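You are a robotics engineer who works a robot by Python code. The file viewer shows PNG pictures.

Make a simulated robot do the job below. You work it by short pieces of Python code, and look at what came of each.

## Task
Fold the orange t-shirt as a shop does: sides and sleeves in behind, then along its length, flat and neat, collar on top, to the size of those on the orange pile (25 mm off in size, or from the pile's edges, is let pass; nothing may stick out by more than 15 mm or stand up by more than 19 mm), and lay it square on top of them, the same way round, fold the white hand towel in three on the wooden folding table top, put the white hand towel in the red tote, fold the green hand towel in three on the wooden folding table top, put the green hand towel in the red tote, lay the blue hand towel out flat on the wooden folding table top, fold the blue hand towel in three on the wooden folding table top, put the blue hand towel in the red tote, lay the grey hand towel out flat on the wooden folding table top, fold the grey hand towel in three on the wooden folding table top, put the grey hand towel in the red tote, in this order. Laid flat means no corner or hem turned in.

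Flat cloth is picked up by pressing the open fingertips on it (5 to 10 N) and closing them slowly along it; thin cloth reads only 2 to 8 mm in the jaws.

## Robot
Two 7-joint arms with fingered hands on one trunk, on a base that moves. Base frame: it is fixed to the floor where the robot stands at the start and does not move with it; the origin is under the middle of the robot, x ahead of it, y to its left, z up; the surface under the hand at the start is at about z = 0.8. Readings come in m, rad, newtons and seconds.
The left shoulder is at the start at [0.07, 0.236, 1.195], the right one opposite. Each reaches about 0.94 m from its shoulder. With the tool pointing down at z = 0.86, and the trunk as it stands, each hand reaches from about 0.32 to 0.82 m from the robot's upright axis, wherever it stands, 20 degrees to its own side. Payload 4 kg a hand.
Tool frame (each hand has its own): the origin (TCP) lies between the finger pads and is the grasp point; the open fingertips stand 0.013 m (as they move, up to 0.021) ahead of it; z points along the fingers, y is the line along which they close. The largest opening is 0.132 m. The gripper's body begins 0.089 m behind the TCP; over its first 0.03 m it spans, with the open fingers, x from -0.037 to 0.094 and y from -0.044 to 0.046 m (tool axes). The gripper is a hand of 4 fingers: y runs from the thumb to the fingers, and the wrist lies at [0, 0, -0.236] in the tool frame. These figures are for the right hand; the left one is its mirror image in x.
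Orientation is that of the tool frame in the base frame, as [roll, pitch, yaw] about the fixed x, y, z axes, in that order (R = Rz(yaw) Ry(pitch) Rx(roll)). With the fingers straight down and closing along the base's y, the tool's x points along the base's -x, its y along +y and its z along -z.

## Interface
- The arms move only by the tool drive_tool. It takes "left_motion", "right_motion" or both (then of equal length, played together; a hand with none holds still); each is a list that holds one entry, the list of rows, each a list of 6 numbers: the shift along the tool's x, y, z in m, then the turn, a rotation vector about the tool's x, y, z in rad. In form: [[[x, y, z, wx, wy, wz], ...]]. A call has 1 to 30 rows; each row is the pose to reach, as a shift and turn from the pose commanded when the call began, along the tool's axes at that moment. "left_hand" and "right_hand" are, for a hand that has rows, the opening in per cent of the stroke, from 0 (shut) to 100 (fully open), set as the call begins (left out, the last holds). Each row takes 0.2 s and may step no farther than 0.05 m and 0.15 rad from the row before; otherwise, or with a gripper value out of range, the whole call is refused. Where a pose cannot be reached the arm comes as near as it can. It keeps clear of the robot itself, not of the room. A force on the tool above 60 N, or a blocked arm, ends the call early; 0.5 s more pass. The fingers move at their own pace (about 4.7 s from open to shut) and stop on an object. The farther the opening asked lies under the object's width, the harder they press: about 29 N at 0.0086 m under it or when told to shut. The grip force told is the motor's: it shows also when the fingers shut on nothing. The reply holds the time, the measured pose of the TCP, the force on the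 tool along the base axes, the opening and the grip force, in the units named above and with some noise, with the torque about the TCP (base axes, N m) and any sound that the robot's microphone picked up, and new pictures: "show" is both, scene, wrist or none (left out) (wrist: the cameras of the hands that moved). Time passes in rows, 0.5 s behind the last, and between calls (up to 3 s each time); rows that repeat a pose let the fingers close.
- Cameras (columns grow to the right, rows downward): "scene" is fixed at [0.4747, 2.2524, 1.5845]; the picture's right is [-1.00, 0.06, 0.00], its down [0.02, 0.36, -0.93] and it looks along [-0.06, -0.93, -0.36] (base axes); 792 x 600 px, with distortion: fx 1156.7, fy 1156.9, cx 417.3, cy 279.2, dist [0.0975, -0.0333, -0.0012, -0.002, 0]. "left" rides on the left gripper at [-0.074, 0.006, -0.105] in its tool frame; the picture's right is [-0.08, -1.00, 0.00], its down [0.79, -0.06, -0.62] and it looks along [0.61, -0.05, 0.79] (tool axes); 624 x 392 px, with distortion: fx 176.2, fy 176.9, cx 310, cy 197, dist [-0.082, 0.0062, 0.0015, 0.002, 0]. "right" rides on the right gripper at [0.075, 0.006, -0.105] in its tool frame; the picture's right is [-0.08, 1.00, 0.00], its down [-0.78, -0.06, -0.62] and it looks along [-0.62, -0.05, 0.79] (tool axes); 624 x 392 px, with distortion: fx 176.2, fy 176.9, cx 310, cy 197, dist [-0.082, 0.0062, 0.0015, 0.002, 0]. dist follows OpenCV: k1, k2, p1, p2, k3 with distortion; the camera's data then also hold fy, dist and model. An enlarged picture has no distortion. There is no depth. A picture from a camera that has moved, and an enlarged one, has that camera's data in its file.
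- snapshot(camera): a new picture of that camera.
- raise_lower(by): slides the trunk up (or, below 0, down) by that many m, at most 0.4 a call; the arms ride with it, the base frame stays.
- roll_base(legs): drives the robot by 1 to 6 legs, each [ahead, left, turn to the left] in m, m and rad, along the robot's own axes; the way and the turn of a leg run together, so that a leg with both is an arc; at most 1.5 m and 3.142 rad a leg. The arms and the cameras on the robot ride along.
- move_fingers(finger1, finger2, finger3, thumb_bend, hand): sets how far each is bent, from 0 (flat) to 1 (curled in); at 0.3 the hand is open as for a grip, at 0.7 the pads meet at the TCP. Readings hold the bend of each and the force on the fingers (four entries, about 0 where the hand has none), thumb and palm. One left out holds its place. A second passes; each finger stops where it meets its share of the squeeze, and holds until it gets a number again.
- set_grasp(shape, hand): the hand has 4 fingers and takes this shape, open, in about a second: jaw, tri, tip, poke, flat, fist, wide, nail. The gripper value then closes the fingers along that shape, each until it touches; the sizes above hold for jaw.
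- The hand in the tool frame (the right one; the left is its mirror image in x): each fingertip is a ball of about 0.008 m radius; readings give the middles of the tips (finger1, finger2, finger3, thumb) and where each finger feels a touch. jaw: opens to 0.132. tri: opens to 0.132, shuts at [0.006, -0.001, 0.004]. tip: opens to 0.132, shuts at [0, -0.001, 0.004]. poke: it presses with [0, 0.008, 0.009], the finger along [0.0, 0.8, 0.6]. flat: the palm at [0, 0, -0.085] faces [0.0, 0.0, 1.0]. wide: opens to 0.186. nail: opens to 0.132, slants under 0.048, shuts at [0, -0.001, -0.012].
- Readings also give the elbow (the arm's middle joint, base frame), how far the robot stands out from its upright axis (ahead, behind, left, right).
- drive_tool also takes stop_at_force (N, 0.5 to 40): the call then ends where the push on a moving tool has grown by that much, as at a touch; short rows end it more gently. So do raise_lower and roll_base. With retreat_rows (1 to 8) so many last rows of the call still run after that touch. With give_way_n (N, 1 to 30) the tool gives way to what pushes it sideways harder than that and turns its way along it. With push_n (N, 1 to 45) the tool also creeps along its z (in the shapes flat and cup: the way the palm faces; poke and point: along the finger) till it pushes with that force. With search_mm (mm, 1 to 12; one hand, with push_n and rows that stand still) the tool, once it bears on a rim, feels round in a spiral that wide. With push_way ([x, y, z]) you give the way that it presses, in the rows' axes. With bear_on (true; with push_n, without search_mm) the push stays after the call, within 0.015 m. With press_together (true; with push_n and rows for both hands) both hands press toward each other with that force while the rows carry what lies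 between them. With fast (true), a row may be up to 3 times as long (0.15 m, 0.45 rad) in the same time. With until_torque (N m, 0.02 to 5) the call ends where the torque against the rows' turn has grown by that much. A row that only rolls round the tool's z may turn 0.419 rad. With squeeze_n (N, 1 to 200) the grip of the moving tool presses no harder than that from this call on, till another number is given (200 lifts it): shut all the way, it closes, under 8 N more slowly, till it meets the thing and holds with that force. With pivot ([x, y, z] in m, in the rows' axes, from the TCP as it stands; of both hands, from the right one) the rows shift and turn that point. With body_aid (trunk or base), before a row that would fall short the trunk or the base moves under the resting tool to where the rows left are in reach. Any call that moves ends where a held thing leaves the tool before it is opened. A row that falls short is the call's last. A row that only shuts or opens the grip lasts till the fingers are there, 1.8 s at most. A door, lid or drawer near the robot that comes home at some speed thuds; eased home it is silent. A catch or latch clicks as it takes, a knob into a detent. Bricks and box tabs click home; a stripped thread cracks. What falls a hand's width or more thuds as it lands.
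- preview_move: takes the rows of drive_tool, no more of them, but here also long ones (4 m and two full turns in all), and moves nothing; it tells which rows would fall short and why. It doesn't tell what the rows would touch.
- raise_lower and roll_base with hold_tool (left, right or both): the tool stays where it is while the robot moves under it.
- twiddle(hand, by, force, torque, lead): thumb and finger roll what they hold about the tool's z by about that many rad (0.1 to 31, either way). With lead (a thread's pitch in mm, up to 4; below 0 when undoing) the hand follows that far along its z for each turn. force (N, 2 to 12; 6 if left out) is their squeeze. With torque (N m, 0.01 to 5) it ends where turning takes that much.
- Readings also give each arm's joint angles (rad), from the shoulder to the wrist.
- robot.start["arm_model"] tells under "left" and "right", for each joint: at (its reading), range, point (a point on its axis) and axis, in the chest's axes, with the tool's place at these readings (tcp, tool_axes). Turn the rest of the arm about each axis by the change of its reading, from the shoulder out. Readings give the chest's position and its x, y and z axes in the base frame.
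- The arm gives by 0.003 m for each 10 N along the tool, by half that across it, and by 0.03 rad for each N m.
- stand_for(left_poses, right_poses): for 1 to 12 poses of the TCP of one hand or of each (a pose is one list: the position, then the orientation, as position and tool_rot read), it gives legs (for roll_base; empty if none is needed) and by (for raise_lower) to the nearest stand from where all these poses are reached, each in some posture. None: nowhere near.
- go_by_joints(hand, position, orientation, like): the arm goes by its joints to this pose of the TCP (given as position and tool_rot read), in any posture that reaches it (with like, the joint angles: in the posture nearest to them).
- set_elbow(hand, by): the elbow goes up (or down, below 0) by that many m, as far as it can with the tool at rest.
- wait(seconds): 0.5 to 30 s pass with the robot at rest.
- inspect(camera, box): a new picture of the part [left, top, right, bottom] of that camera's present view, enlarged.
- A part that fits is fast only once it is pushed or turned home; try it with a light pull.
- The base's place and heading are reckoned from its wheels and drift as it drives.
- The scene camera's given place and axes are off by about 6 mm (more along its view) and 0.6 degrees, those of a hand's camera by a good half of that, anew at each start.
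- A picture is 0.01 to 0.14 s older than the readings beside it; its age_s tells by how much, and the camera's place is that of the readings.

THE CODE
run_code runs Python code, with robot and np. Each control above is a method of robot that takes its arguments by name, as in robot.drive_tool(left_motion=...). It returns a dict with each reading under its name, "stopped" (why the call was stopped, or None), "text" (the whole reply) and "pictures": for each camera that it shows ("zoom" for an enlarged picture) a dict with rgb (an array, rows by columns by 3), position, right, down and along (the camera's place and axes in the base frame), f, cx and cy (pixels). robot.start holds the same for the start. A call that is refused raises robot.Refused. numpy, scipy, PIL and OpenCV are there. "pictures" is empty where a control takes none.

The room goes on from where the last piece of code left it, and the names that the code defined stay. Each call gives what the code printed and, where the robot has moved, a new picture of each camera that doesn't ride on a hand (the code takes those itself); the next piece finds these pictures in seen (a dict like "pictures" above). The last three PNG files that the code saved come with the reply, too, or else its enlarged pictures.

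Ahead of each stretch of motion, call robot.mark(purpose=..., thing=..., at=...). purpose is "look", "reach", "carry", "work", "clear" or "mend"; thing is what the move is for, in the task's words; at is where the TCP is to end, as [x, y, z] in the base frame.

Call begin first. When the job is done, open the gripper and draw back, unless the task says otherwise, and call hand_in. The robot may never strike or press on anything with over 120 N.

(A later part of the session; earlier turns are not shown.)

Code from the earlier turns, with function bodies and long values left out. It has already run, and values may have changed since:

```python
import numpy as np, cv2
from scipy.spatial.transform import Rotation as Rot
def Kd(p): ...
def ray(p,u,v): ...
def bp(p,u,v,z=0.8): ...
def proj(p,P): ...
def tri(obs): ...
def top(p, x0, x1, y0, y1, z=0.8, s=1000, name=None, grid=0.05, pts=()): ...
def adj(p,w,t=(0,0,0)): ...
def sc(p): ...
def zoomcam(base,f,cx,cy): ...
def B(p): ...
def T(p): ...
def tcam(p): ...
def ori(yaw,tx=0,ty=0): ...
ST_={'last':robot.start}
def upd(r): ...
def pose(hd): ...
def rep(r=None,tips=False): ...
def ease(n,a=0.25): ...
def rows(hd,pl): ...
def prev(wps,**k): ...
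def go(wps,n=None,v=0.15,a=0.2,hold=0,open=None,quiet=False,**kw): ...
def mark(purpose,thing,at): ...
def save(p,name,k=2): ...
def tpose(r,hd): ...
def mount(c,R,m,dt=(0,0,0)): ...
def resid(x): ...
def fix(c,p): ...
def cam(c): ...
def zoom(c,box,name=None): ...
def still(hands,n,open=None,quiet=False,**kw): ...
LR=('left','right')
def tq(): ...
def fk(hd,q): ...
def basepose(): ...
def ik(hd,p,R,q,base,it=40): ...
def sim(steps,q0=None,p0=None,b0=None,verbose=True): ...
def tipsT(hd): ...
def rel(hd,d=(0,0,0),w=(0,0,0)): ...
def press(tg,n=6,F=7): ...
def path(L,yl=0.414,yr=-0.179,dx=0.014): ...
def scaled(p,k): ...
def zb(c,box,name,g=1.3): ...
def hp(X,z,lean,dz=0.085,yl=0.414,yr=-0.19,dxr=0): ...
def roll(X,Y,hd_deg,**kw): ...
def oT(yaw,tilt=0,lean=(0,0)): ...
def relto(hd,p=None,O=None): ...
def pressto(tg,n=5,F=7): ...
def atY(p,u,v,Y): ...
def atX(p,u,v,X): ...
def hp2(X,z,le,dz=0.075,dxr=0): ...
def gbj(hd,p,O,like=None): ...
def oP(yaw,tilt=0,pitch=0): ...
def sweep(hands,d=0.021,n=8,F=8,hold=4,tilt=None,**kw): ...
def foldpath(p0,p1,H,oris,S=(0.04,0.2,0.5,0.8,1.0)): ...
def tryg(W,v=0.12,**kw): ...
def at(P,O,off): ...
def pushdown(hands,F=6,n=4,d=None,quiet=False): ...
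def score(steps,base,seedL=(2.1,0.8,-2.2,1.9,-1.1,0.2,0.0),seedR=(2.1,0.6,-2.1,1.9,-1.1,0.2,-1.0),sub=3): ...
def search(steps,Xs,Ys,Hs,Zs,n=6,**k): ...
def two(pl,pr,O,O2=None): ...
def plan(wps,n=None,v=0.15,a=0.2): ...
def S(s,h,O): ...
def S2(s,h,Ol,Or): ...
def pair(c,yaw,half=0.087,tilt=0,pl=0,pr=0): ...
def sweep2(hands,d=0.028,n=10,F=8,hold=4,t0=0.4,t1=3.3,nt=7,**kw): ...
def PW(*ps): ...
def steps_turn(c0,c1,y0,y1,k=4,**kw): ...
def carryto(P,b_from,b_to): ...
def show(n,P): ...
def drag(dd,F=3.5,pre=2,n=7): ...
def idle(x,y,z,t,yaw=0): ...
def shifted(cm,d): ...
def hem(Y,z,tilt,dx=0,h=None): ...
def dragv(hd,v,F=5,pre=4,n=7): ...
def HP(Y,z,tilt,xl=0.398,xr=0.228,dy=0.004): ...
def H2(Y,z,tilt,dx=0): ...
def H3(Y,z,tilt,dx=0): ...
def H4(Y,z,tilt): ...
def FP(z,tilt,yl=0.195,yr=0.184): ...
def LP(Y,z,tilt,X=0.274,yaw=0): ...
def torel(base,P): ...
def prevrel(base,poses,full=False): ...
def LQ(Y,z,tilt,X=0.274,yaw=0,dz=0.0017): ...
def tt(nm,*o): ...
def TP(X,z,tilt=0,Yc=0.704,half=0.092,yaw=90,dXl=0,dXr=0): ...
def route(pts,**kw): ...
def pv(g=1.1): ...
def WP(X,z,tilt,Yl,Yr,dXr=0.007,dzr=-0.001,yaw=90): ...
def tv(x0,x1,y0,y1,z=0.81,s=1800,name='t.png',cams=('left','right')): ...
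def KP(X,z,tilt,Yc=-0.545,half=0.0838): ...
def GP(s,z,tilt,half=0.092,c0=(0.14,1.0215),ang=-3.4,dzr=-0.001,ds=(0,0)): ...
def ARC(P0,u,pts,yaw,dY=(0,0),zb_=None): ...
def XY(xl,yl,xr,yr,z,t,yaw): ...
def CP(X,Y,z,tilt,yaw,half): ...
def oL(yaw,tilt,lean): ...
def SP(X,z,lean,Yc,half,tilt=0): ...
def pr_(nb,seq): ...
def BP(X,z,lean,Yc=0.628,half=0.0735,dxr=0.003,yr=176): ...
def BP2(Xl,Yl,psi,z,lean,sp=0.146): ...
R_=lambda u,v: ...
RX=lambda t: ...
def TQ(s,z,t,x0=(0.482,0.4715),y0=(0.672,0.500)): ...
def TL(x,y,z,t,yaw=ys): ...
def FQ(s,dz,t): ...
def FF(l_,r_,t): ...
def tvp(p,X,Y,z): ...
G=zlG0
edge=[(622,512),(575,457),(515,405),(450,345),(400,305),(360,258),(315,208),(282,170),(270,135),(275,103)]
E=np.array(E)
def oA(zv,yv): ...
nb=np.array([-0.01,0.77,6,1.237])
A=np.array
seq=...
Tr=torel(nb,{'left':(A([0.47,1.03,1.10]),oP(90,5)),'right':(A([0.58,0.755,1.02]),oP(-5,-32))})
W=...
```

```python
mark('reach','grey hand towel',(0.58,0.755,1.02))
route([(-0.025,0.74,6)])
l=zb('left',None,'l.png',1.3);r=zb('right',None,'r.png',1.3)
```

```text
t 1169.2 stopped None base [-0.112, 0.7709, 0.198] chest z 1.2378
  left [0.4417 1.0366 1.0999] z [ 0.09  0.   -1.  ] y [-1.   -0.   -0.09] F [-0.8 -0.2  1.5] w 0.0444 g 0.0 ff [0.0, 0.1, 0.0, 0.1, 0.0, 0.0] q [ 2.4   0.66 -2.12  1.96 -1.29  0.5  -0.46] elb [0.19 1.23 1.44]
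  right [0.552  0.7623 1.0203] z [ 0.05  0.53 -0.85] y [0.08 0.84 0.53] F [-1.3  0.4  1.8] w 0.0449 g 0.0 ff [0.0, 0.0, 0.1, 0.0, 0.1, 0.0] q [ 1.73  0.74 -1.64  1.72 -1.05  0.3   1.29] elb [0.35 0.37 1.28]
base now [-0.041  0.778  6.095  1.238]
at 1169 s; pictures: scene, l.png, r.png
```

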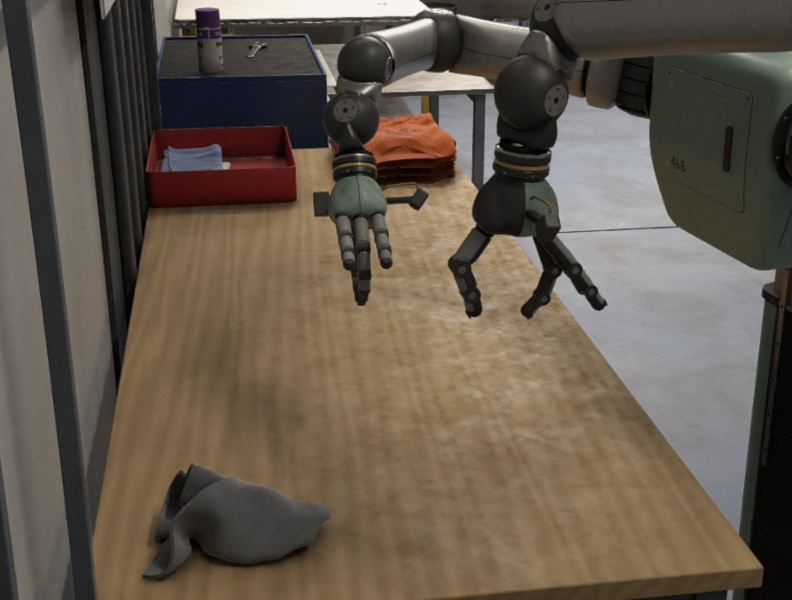

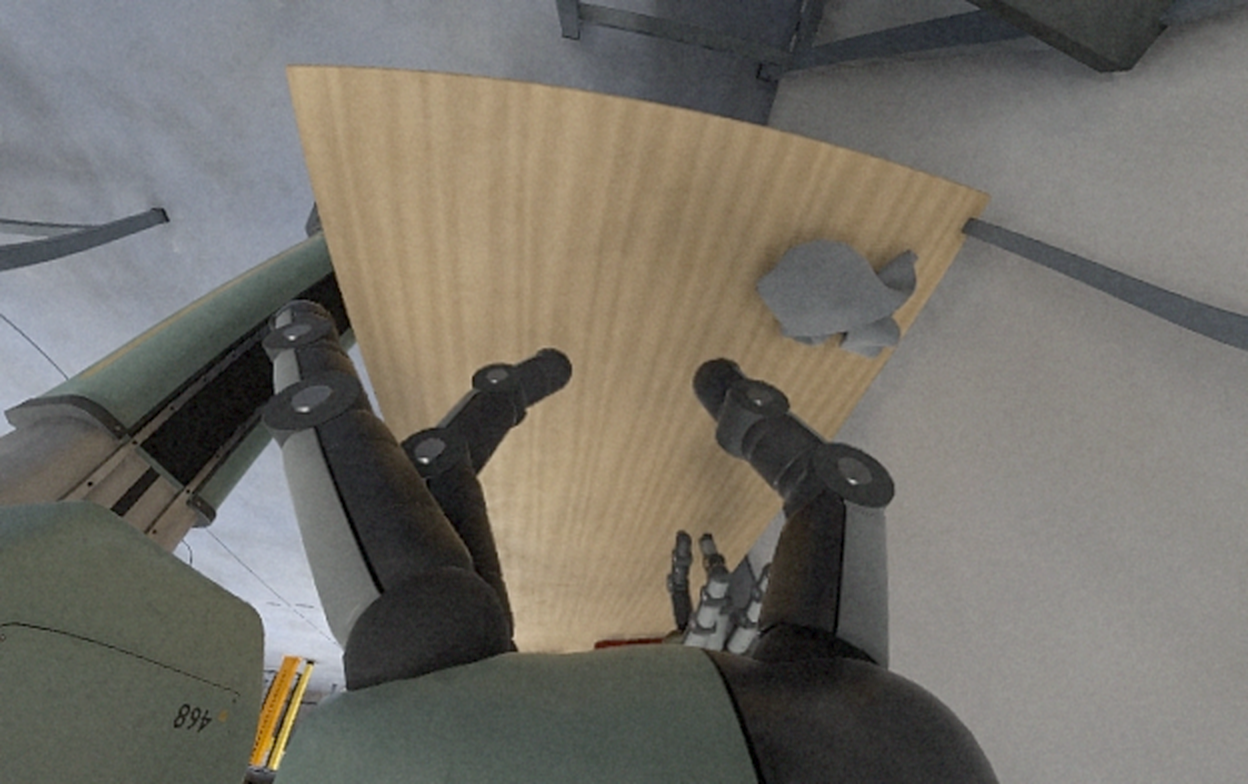

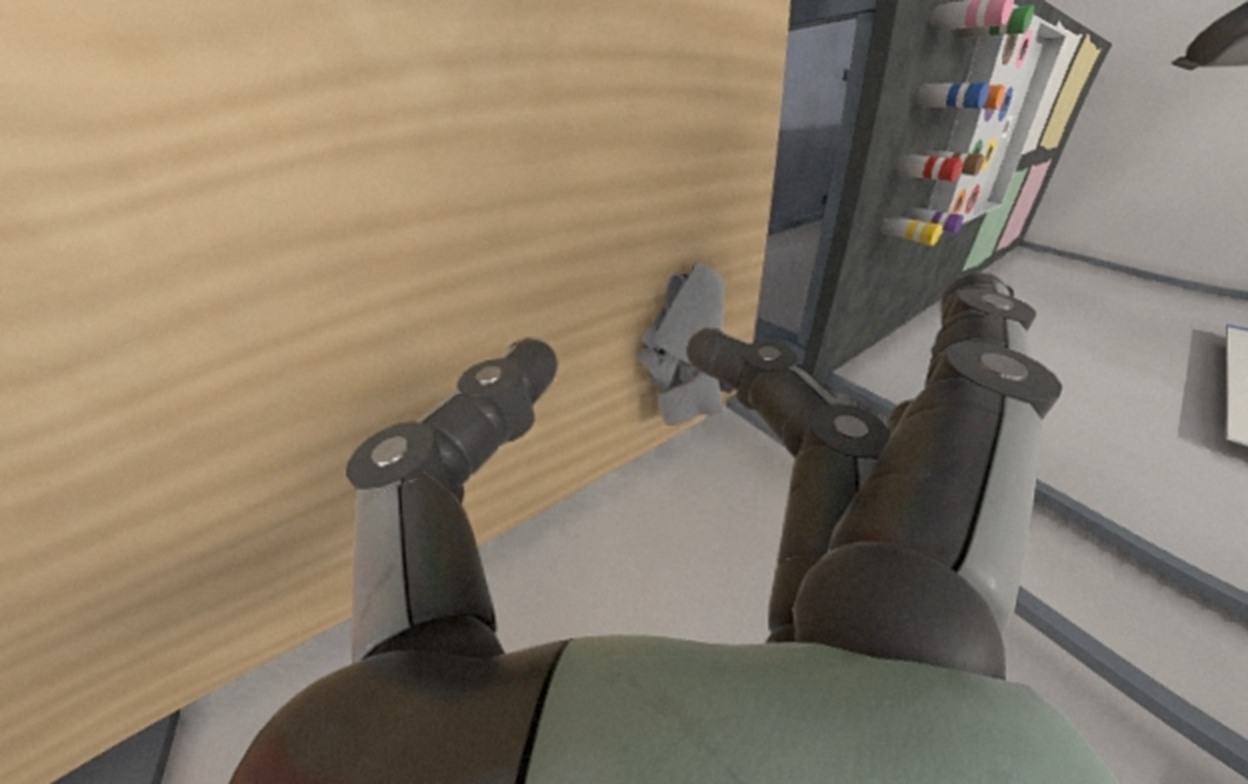

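```python
l=zb('left',[365,110,475,185],'l.png',1.2);r=zb('right',[290,125,390,220],'r.png',1.2)
print(np.round(l['position'],3),np.round(r['position'],3))
```

```text
[0.421 1.112 1.203] [0.481 0.717 1.112]
at 1169 s; pictures: l.png, r.png
```

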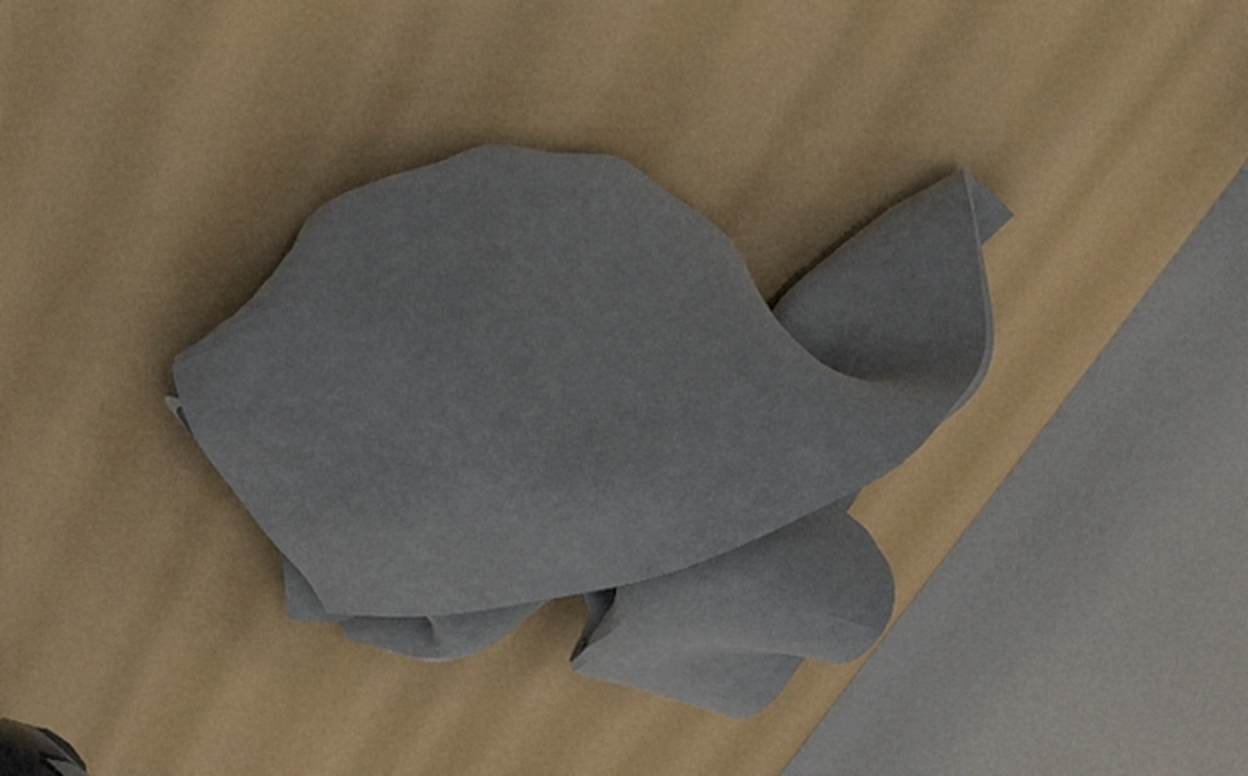

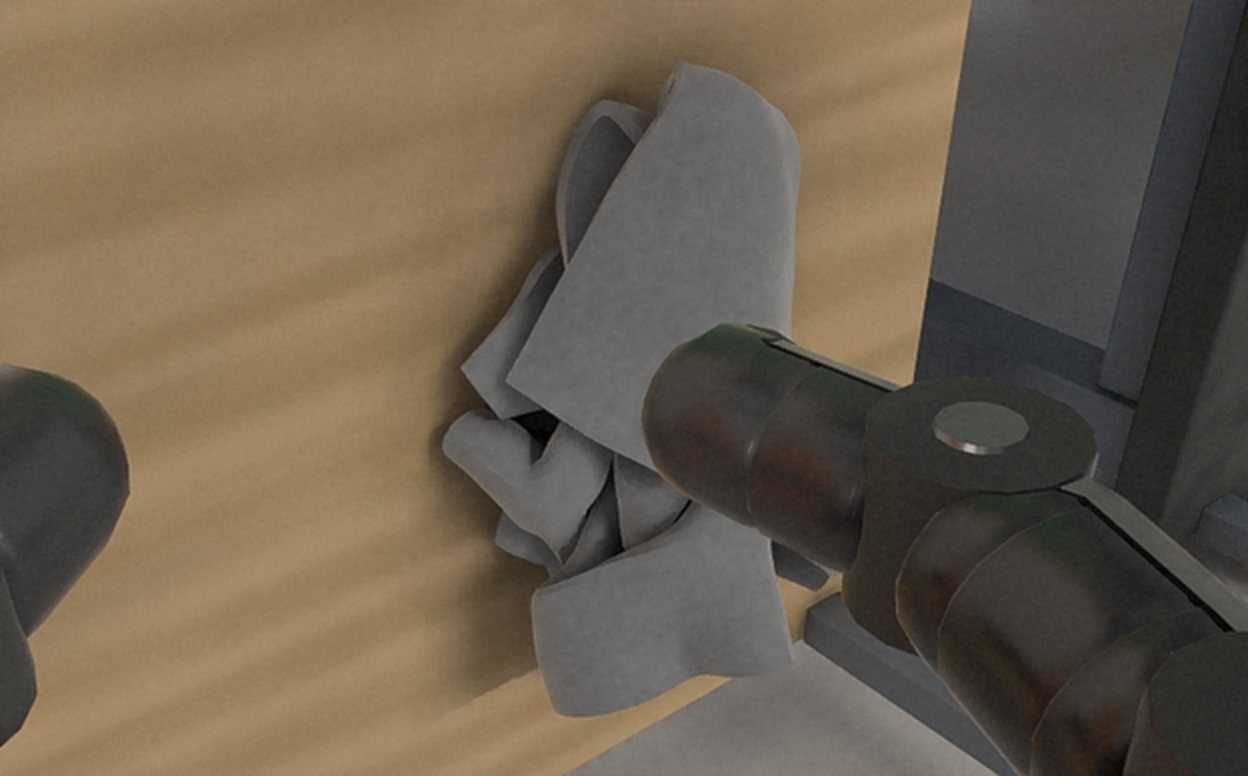

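```python
tt('C1',(l,328,614),(r,507,380));tt('C3',(l,287,618),(r,462,370));tt('C2',(l,1014,214),(r,820,590));tt('near tip',(l,174,360),(r,685,63))
tt('lump tip',(l,343,630),(r,447,432))
print(bp(l,1014,214,0.806).round(3),bp(l,287,618,0.806).round(3),bp(r,462,370,0.806).round(3))
```

```text
C1 [0.708 0.908 0.815] [0.001 0.001]
C3 [0.705 0.9   0.804] [0.002 0.002]
C2 [0.844 1.027 0.827] [0.008 0.008]
near tip [0.637 0.978 0.815] [0.001 0.001]
lump tip [0.727 0.895 0.8  ] [0.001 0.001]
[0.855 1.024 0.806] [0.702 0.902 0.806] [0.705 0.9   0.806]
at 1169 s; pictures: none, as the robot has not moved
```

```python
lf=scaled(cam('left'),2)
print('table corner',bp(lf,288,67,0.803).round(3),'edge',bp(lf,380,420,0.803).round(3),'far corner',bp(lf,988,196,0.803).round(3),'post',bp(lf,965,226,0.803).round(3))
s0=cam('scene');print('scene corner',bp(s0,762,571,0.80).round(3))
print({k:v for k,v in ST_['last'].items() if 'stand' in k or 'ahead' in k})
a=zb('scene',[600,430,792,600],'s.png',1.6)
```

```text
table corner [0.163 1.158 0.803] edge [0.133 0.748 0.803] far corner [0.913 1.11  0.803] post [0.902 1.072 0.803]
scene corner [0.103 1.157 0.8  ]
{'stands out': [0.63, 0.29, 0.51, 0.52]}
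at 1169 s; pictures: s.png
```

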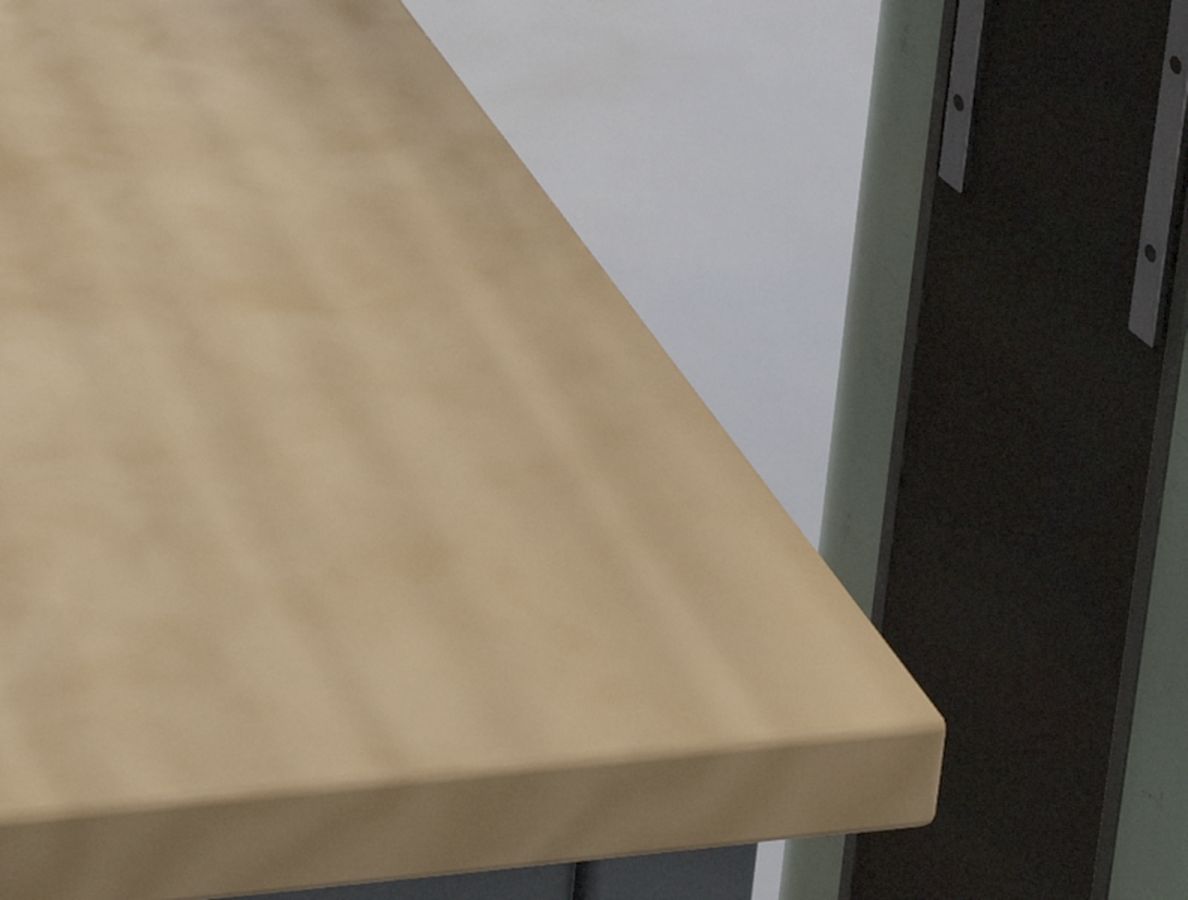

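```python
route([(0.035,0.775,10)])
r=zb('right',[255,95,395,235],'r.png',1.2);l=zb('left',[350,100,470,185],'l.png',1.2)
```

```text
t 1170.9 stopped None base [-0.0278, 0.7734, 0.268] chest z 1.2379
  left [0.5009 1.0653 1.0998] z [ 0.09  0.01 -1.  ] y [-0.99 -0.07 -0.09] F [-0.5  0.   1.4] w 0.0444 g 0.0 ff [0.0, 0.0, 0.1, 0.0, 0.0, 0.0] q [ 2.4   0.66 -2.12  1.96 -1.29  0.5  -0.46] elb [0.24 1.24 1.44]
  right [0.6291 0.799  1.02  ] z [ 0.01  0.53 -0.85] y [0.02 0.85 0.53] F [-0.9  0.3  1.7] w 0.0449 g 0.0 ff [0.0, 0.0, 0.0, 0.1, 0.0, 0.0] q [ 1.73  0.74 -1.64  1.73 -1.05  0.3   1.3 ] elb [0.46 0.39 1.28]
base now [ 0.043  0.773 10.105  1.238]
at 1171 s; pictures: scene, r.png, l.png
```

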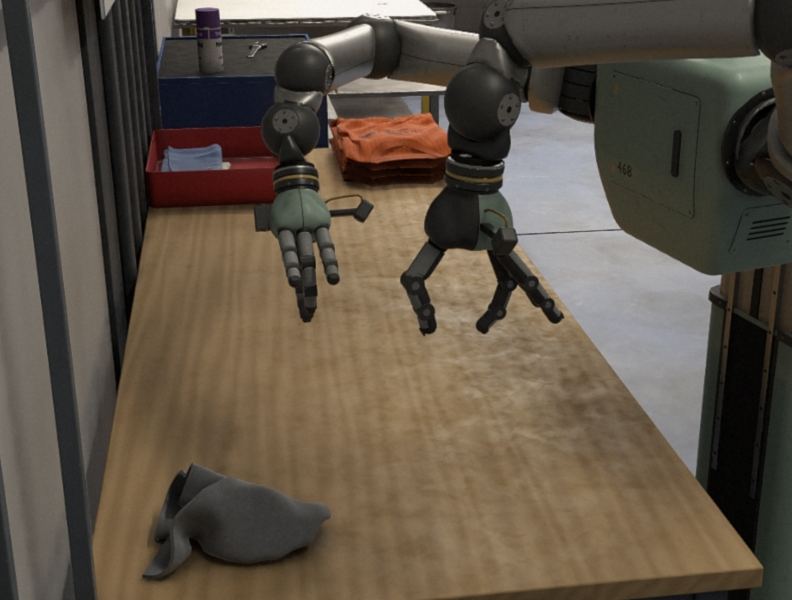

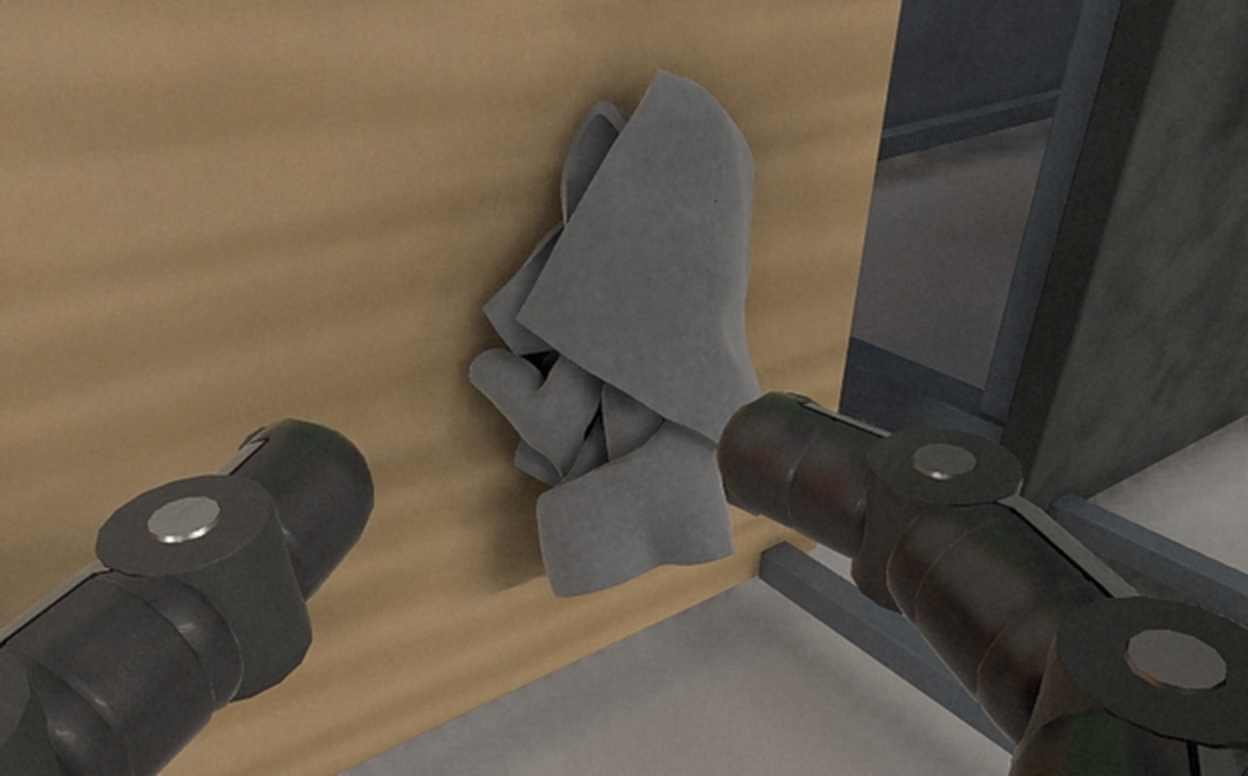

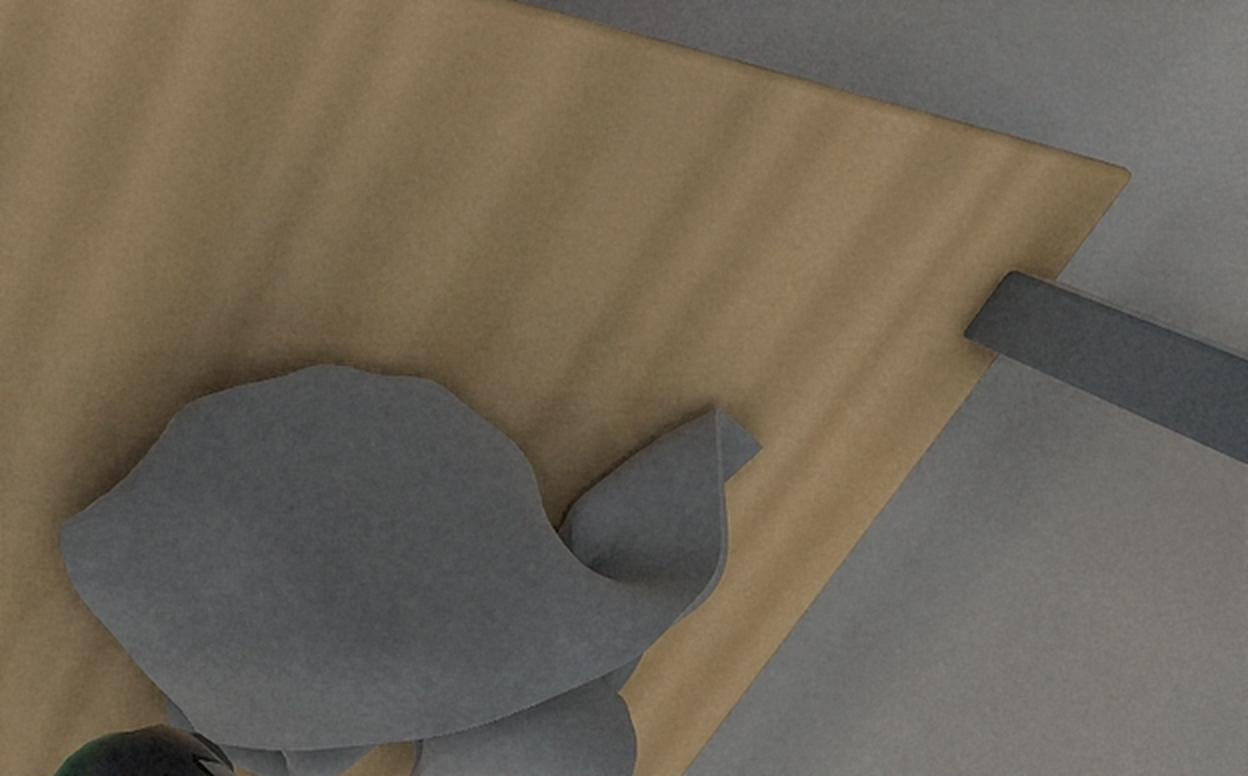

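```python
Og=oA([0.014,0.776,-0.623],[-0.459,0.555,0.687])
mark('reach','grey hand towel',(0.708,0.93,0.832))
tryg({'right':[(A([0.675,0.825,0.945]),oA([0.012,0.68,-0.73],[-0.25,0.7,0.65])),(A([0.704,0.858,0.886]),Og)]},v=0.11,a=0.3,open=26)
r0=r
r=zb('right',[225,85,415,235],'r.png',1.3)
print(tipsT('right').round(3),np.round(r['position'],3))
```

```text
t 1173.5 stopped None base [-0.028, 0.7733, 0.268] chest z 1.2391
  left [0.5003 1.0656 1.0998] z [ 0.09  0.01 -1.  ] y [-0.99 -0.07 -0.09] F [-0.5 -0.1  1.5] w 0.0444 g 0.0 ff [0.1, 0.0, 0.1, 0.0, 0.0, 0.0] q [ 2.39  0.66 -2.12  1.96 -1.28  0.49 -0.46] elb [0.24 1.24 1.44]
  right [0.7041 0.8578 0.8857] z [ 0.02  0.78 -0.63] y [-0.46  0.56  0.69] F [-1.7  0.4  2.7] w 0.0345 g 0.1 ff [0.0, 0.1, 0.0, 0.1, 0.0, 0.0] q [ 1.39  0.59 -1.74  1.29 -0.52  0.46  0.56] elb [0.47 0.44 1.18]
[[0.637 0.9   0.953]
 [0.693 0.875 0.899]
 [0.679 0.913 0.968]
 [0.716 0.846 0.865]] [0.641 0.76  0.931]
at 1174 s; pictures: scene, r.png
```

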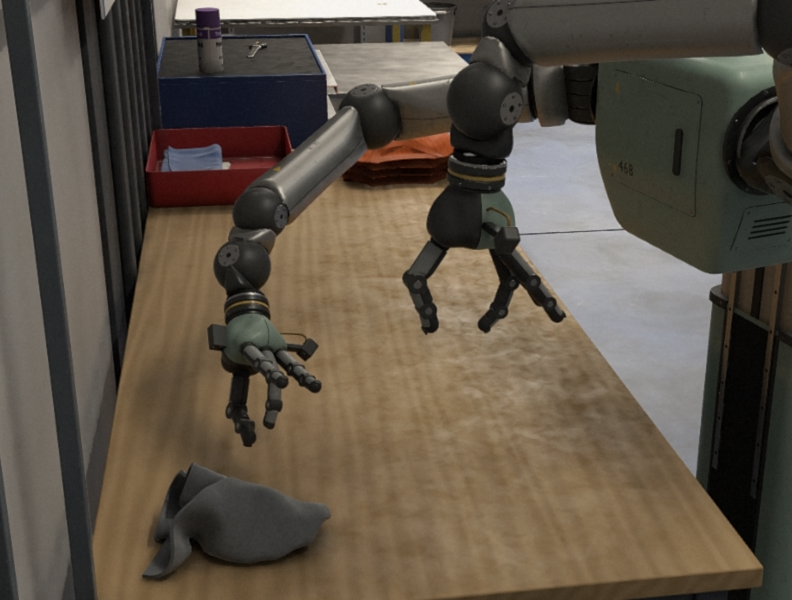

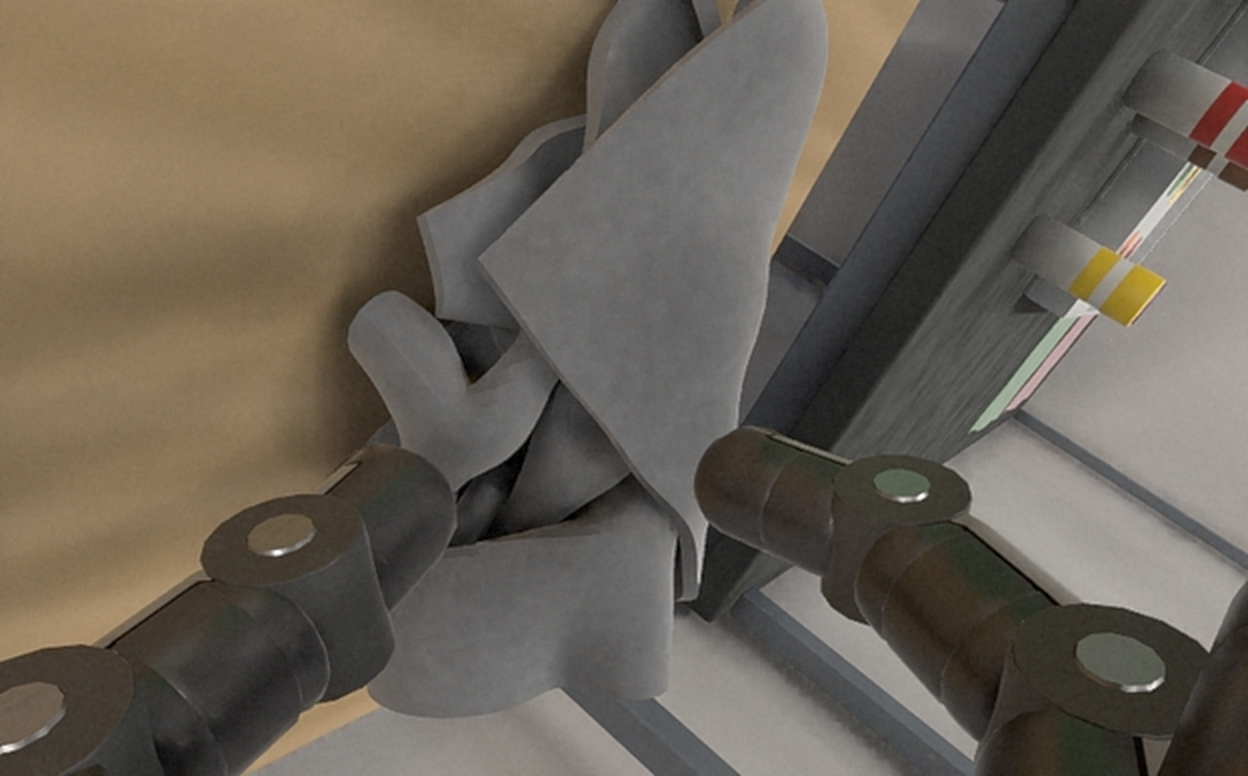

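```python
tt('C1',(r0,516,319),(r,478,260));tt('C3',(r0,483,309),(r,418,217));tt('lump tip',(r0,472,365),(r,352,325));tt('crotch',(r0,541,381),(r,469,385));tt('C3 hem bend',(r0,519,354),(r,440,319))
def curve3(pa,ptsA,pb,polyB,zs=np.arange(0.80,0.90,0.0005)):
    pB=np.array(polyB,float);dense=np.vstack([np.linspace(pB[i],pB[i+1],60) for i in range(len(pB)-1)]);out=[]
    for (u_,v_) in ptsA:
        Ps=np.array([bp(pa,u_,v_,z) for z in zs]);q=proj(pb,Ps);d=np.linalg.norm(q[:,None]-dense[None],axis=2).min(1);k=d.argmin();out.append(np.r_[Ps[k],d[k]])
    return np.array(out)
print('hem');print(curve3(r,[(490,280),(505,302),(525,330),(558,380),(600,435),(635,475)],r0,[(516,319),(560,355),(604,384),(665,417),(715,445)]).round(3))
print('long');print(curve3(r,[(510,228),(545,192),(583,155),(650,92),(720,28)],r0,[(516,319),(540,272),(565,226),(622,128),(660,70)]).round(3))
print('C3 edge');print(curve3(r,[(470,190),(510,158),(540,128),(580,116)],r0,[(483,309),(510,280),(535,248),(563,223)]).round(3))
print('lump ridge');print(curve3(r,[(395,293),(430,315),(455,350)],r0,[(485,350),(505,349),(530,362),(541,378)]).round(3))
r2=zb('right',[265,110,345,175],'r2.png',1.5)
```

```text
C1 [0.706 0.905 0.819] [0. 0.]
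C3 [0.704 0.898 0.807] [0.001 0.001]
lump tip [0.728 0.892 0.802] [0.001 0.001]
crotch [0.733 0.91  0.824] [0.001 0.001]
C3 hem bend [0.724 0.908 0.812] [0. 0.]
hem
[[0.708 0.906 0.823 0.134]
 [0.71  0.907 0.827 0.405]
 [0.714 0.91  0.833 0.365]
 [0.722 0.917 0.841 0.377]
 [0.731 0.927 0.852 0.51 ]
 [0.738 0.934 0.861 0.602]]
long
[[0.699 0.912 0.818 0.065]
 [0.691 0.919 0.818 0.345]
 [0.682 0.926 0.819 0.345]
 [0.667 0.94  0.82  0.538]
 [0.651 0.953 0.822 0.66 ]]
C3 edge
[[0.697 0.913 0.805 0.366]
 [0.69  0.924 0.803 0.203]
 [0.684 0.935 0.8   6.212]
 [0.677 0.933 0.81  9.384]]
lump ridge
[[0.719 0.896 0.808 1.828]
 [0.724 0.906 0.81  0.09 ]
 [0.73  0.912 0.816 0.326]]
at 1174 s; pictures: r2.png
```

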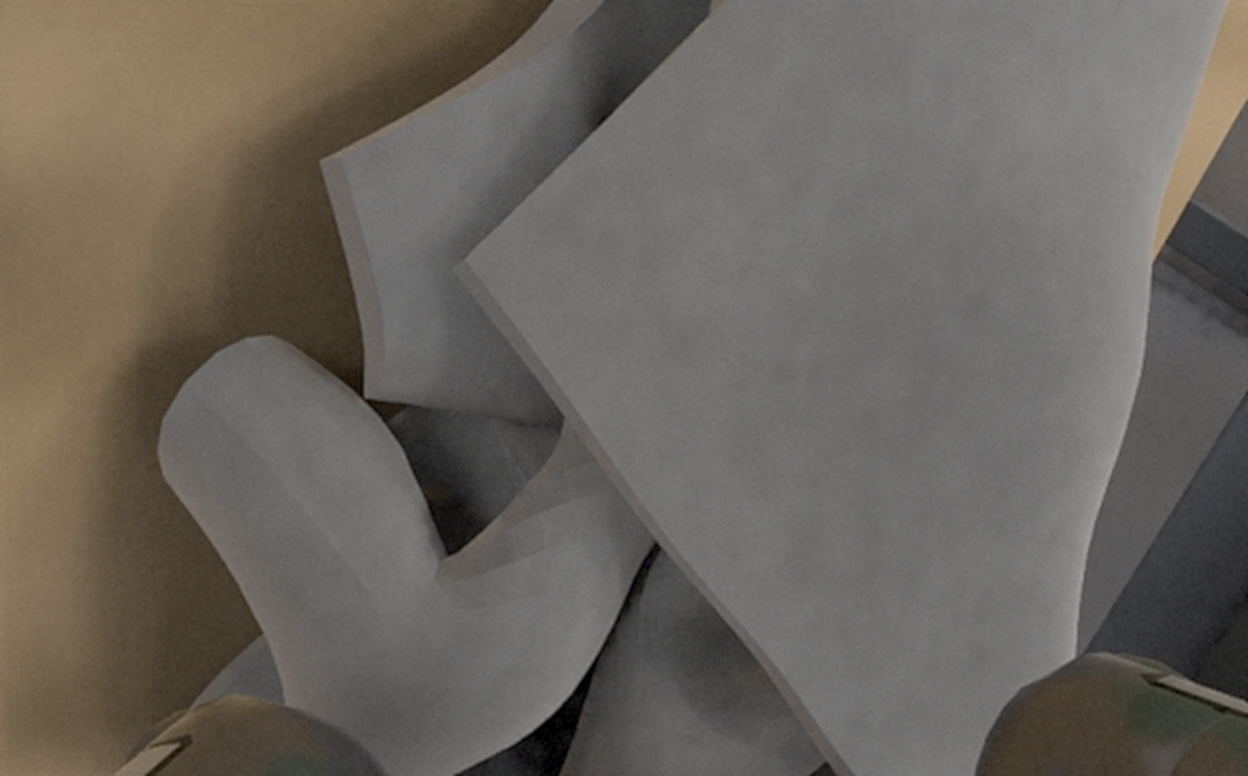

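```python
thR=A(ST_['last']['right_fingertips'][3]);print(thR)
TR=lambda x,y,z,O=Og: at((x,y,z),O,thR)
prev({'right':[TR(0.721,0.885,0.84),TR(0.7215,0.902,0.827),TR(0.72,0.911,0.8215),TR(0.7036,0.9287,0.820)]})
tryg({'right':[TR(0.721,0.885,0.84),TR(0.7215,0.902,0.8265)]},v=0.07)
print(tipsT('right').round(4))
r2=zb('right',[255,135,375,225],'r2.png',1.5)
```

```text
[ 0.0003 -0.0264  0.0036]
every row is in reach
right fingertips at the last pose, as now bent (base frame): [[0.532, 1.036, 0.908], [0.59, 1.017, 0.855], [0.572, 1.052, 0.925], [0.617, 0.989, 0.82]]
t 1175.9 stopped None base [-0.028, 0.7733, 0.268] chest z 1.2391
  left [0.5004 1.066  1.0999] z [ 0.09  0.01 -1.  ] y [-0.99 -0.07 -0.09] F [-0.6 -0.2  1.6] w 0.0444 g 0.3 ff [0.1, 0.0, 0.1, 0.0, 0.0, 0.0] q [ 2.39  0.66 -2.12  1.96 -1.28  0.49 -0.46] elb [0.24 1.24 1.44]
  right [0.7105 0.9139 0.8469] z [ 0.01  0.78 -0.62] y [-0.46  0.56  0.69] F [-1.7  0.1  2.8] w 0.0345 g 0.0 ff [0.0, 0.1, 0.1, 0.1, 0.0, 0.0] q [ 1.32  0.41 -1.74  1.09 -0.48  0.46  0.54] elb [0.48 0.5  1.15]
[[0.6435 0.9554 0.9141]
 [0.6992 0.9311 0.8605]
 [0.685  0.9683 0.93  ]
 [0.7225 0.9019 0.8263]]
at 1176 s; pictures: scene, r2.png
```

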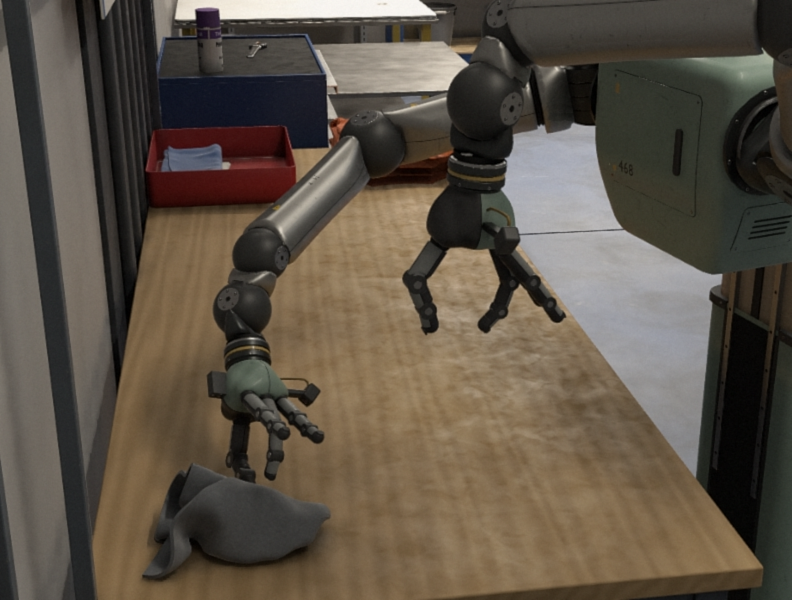

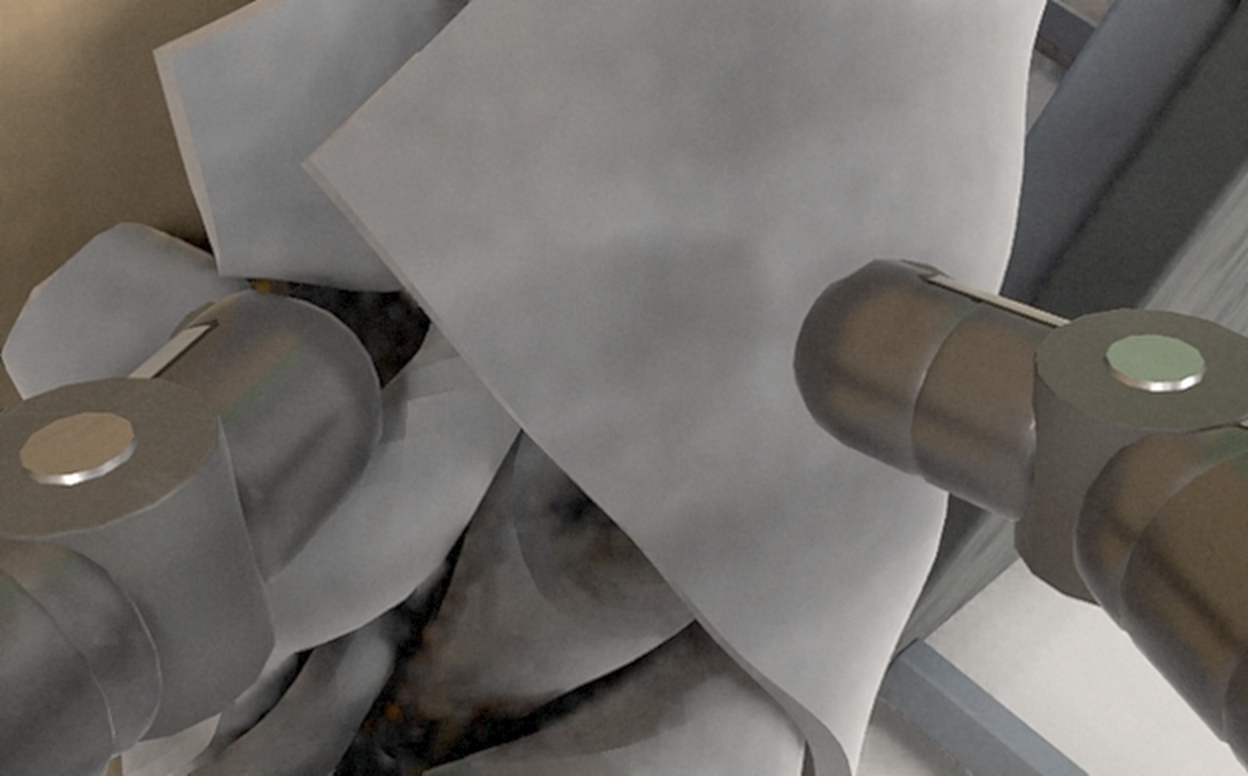

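```python
tt('C1',(r0,516,319),(r,478,260),(r2,303,164));tt('C3',(r0,483,309),(r,418,217),(r2,155,50))
tryg({'right':[TR(0.7195,0.9105,0.8208),TR(0.712,0.9195,0.8198),TR(0.7045,0.927,0.820)]},v=0.04)
print(tipsT('right').round(4))
r3=zb('right',[255,135,375,225],'r2.png',1.5)
```

```text
C1 [0.706 0.905 0.819] [0.    0.001 0.   ]
C3 [0.703 0.898 0.807] [0.001 0.001 0.001]
t 1177.2 stopped None base [-0.028, 0.7733, 0.268] chest z 1.2391
  left [0.5003 1.0661 1.0999] z [ 0.09  0.01 -1.  ] y [-0.99 -0.07 -0.09] F [-0.8 -0.1  1.5] w 0.0444 g 0.1 ff [0.0, 0.1, 0.0, 0.1, 0.0, 0.1] q [ 2.39  0.66 -2.12  1.96 -1.28  0.49 -0.46] elb [0.24 1.24 1.44]
  right [0.6924 0.9388 0.8406] z [ 0.01  0.78 -0.62] y [-0.46  0.56  0.69] F [-1.5  0.4  2.4] w 0.0345 g 0.0 ff [0.0, 0.1, 0.0, 0.1, 0.0, 0.0] q [ 1.3   0.39 -1.73  1.13 -0.47  0.39  0.56] elb [0.48 0.51 1.15]
[[0.6254 0.9802 0.9078]
 [0.6811 0.956  0.8542]
 [0.6669 0.9931 0.9237]
 [0.7044 0.9268 0.82  ]]
at 1177 s; pictures: scene, r2.png
```

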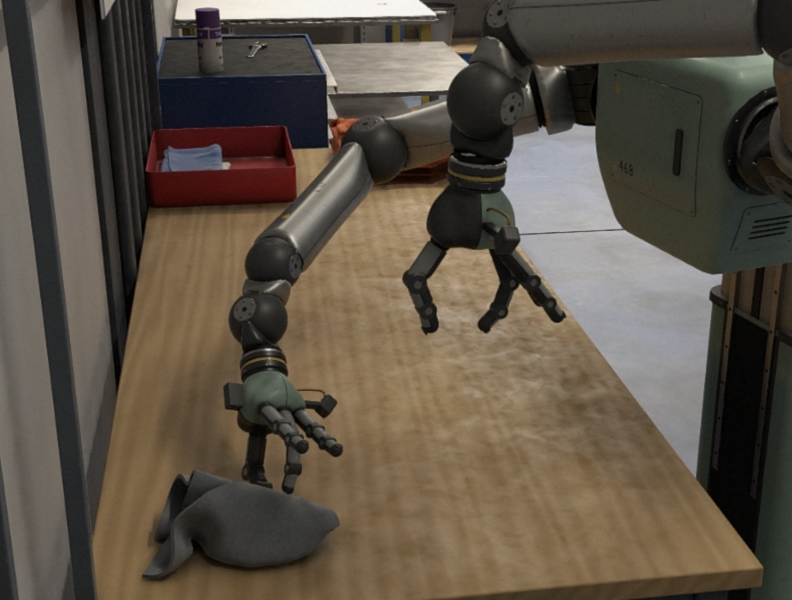

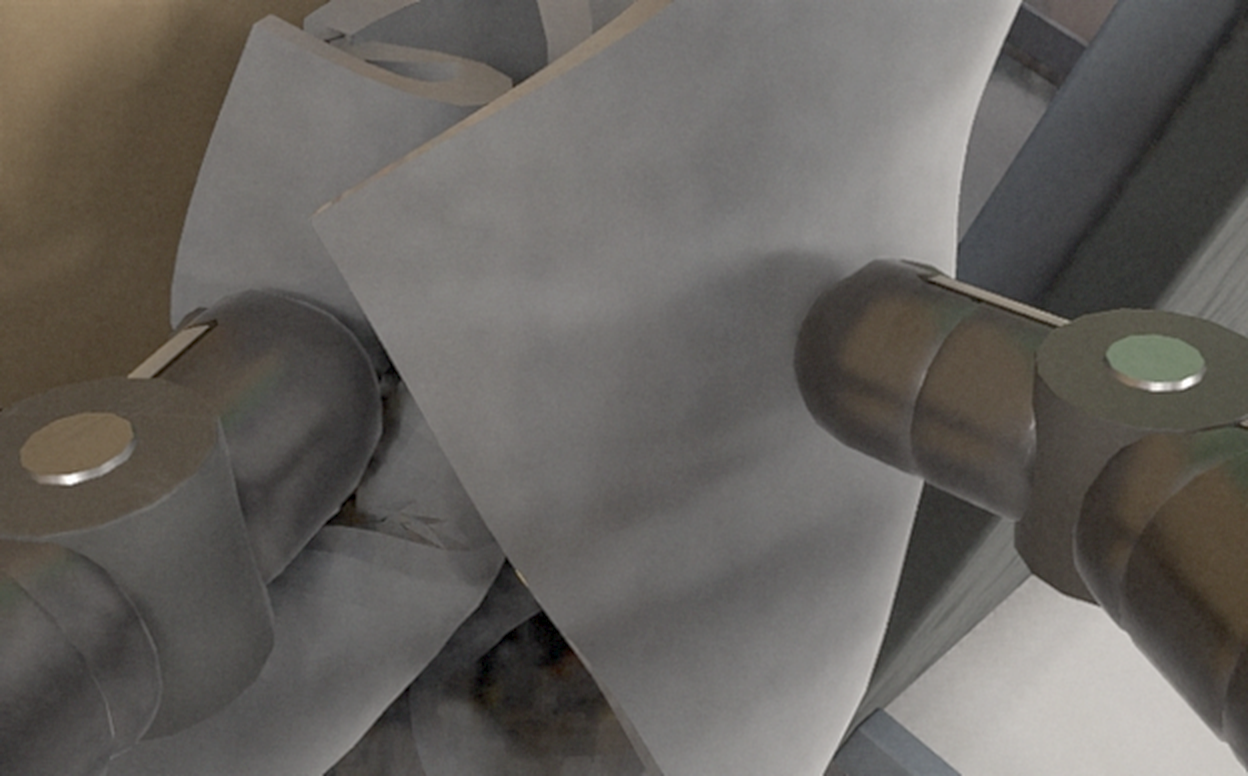

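```python
l=zb('left',[345,135,445,215],'l.png',1.3)
a=zb('scene',[215,440,355,575],'s.png',1.5)
r=zb('right',[225,85,415,235],'r.png',1.3)
```

```text
at 1177 s; pictures: l.png, s.png, r.png
```

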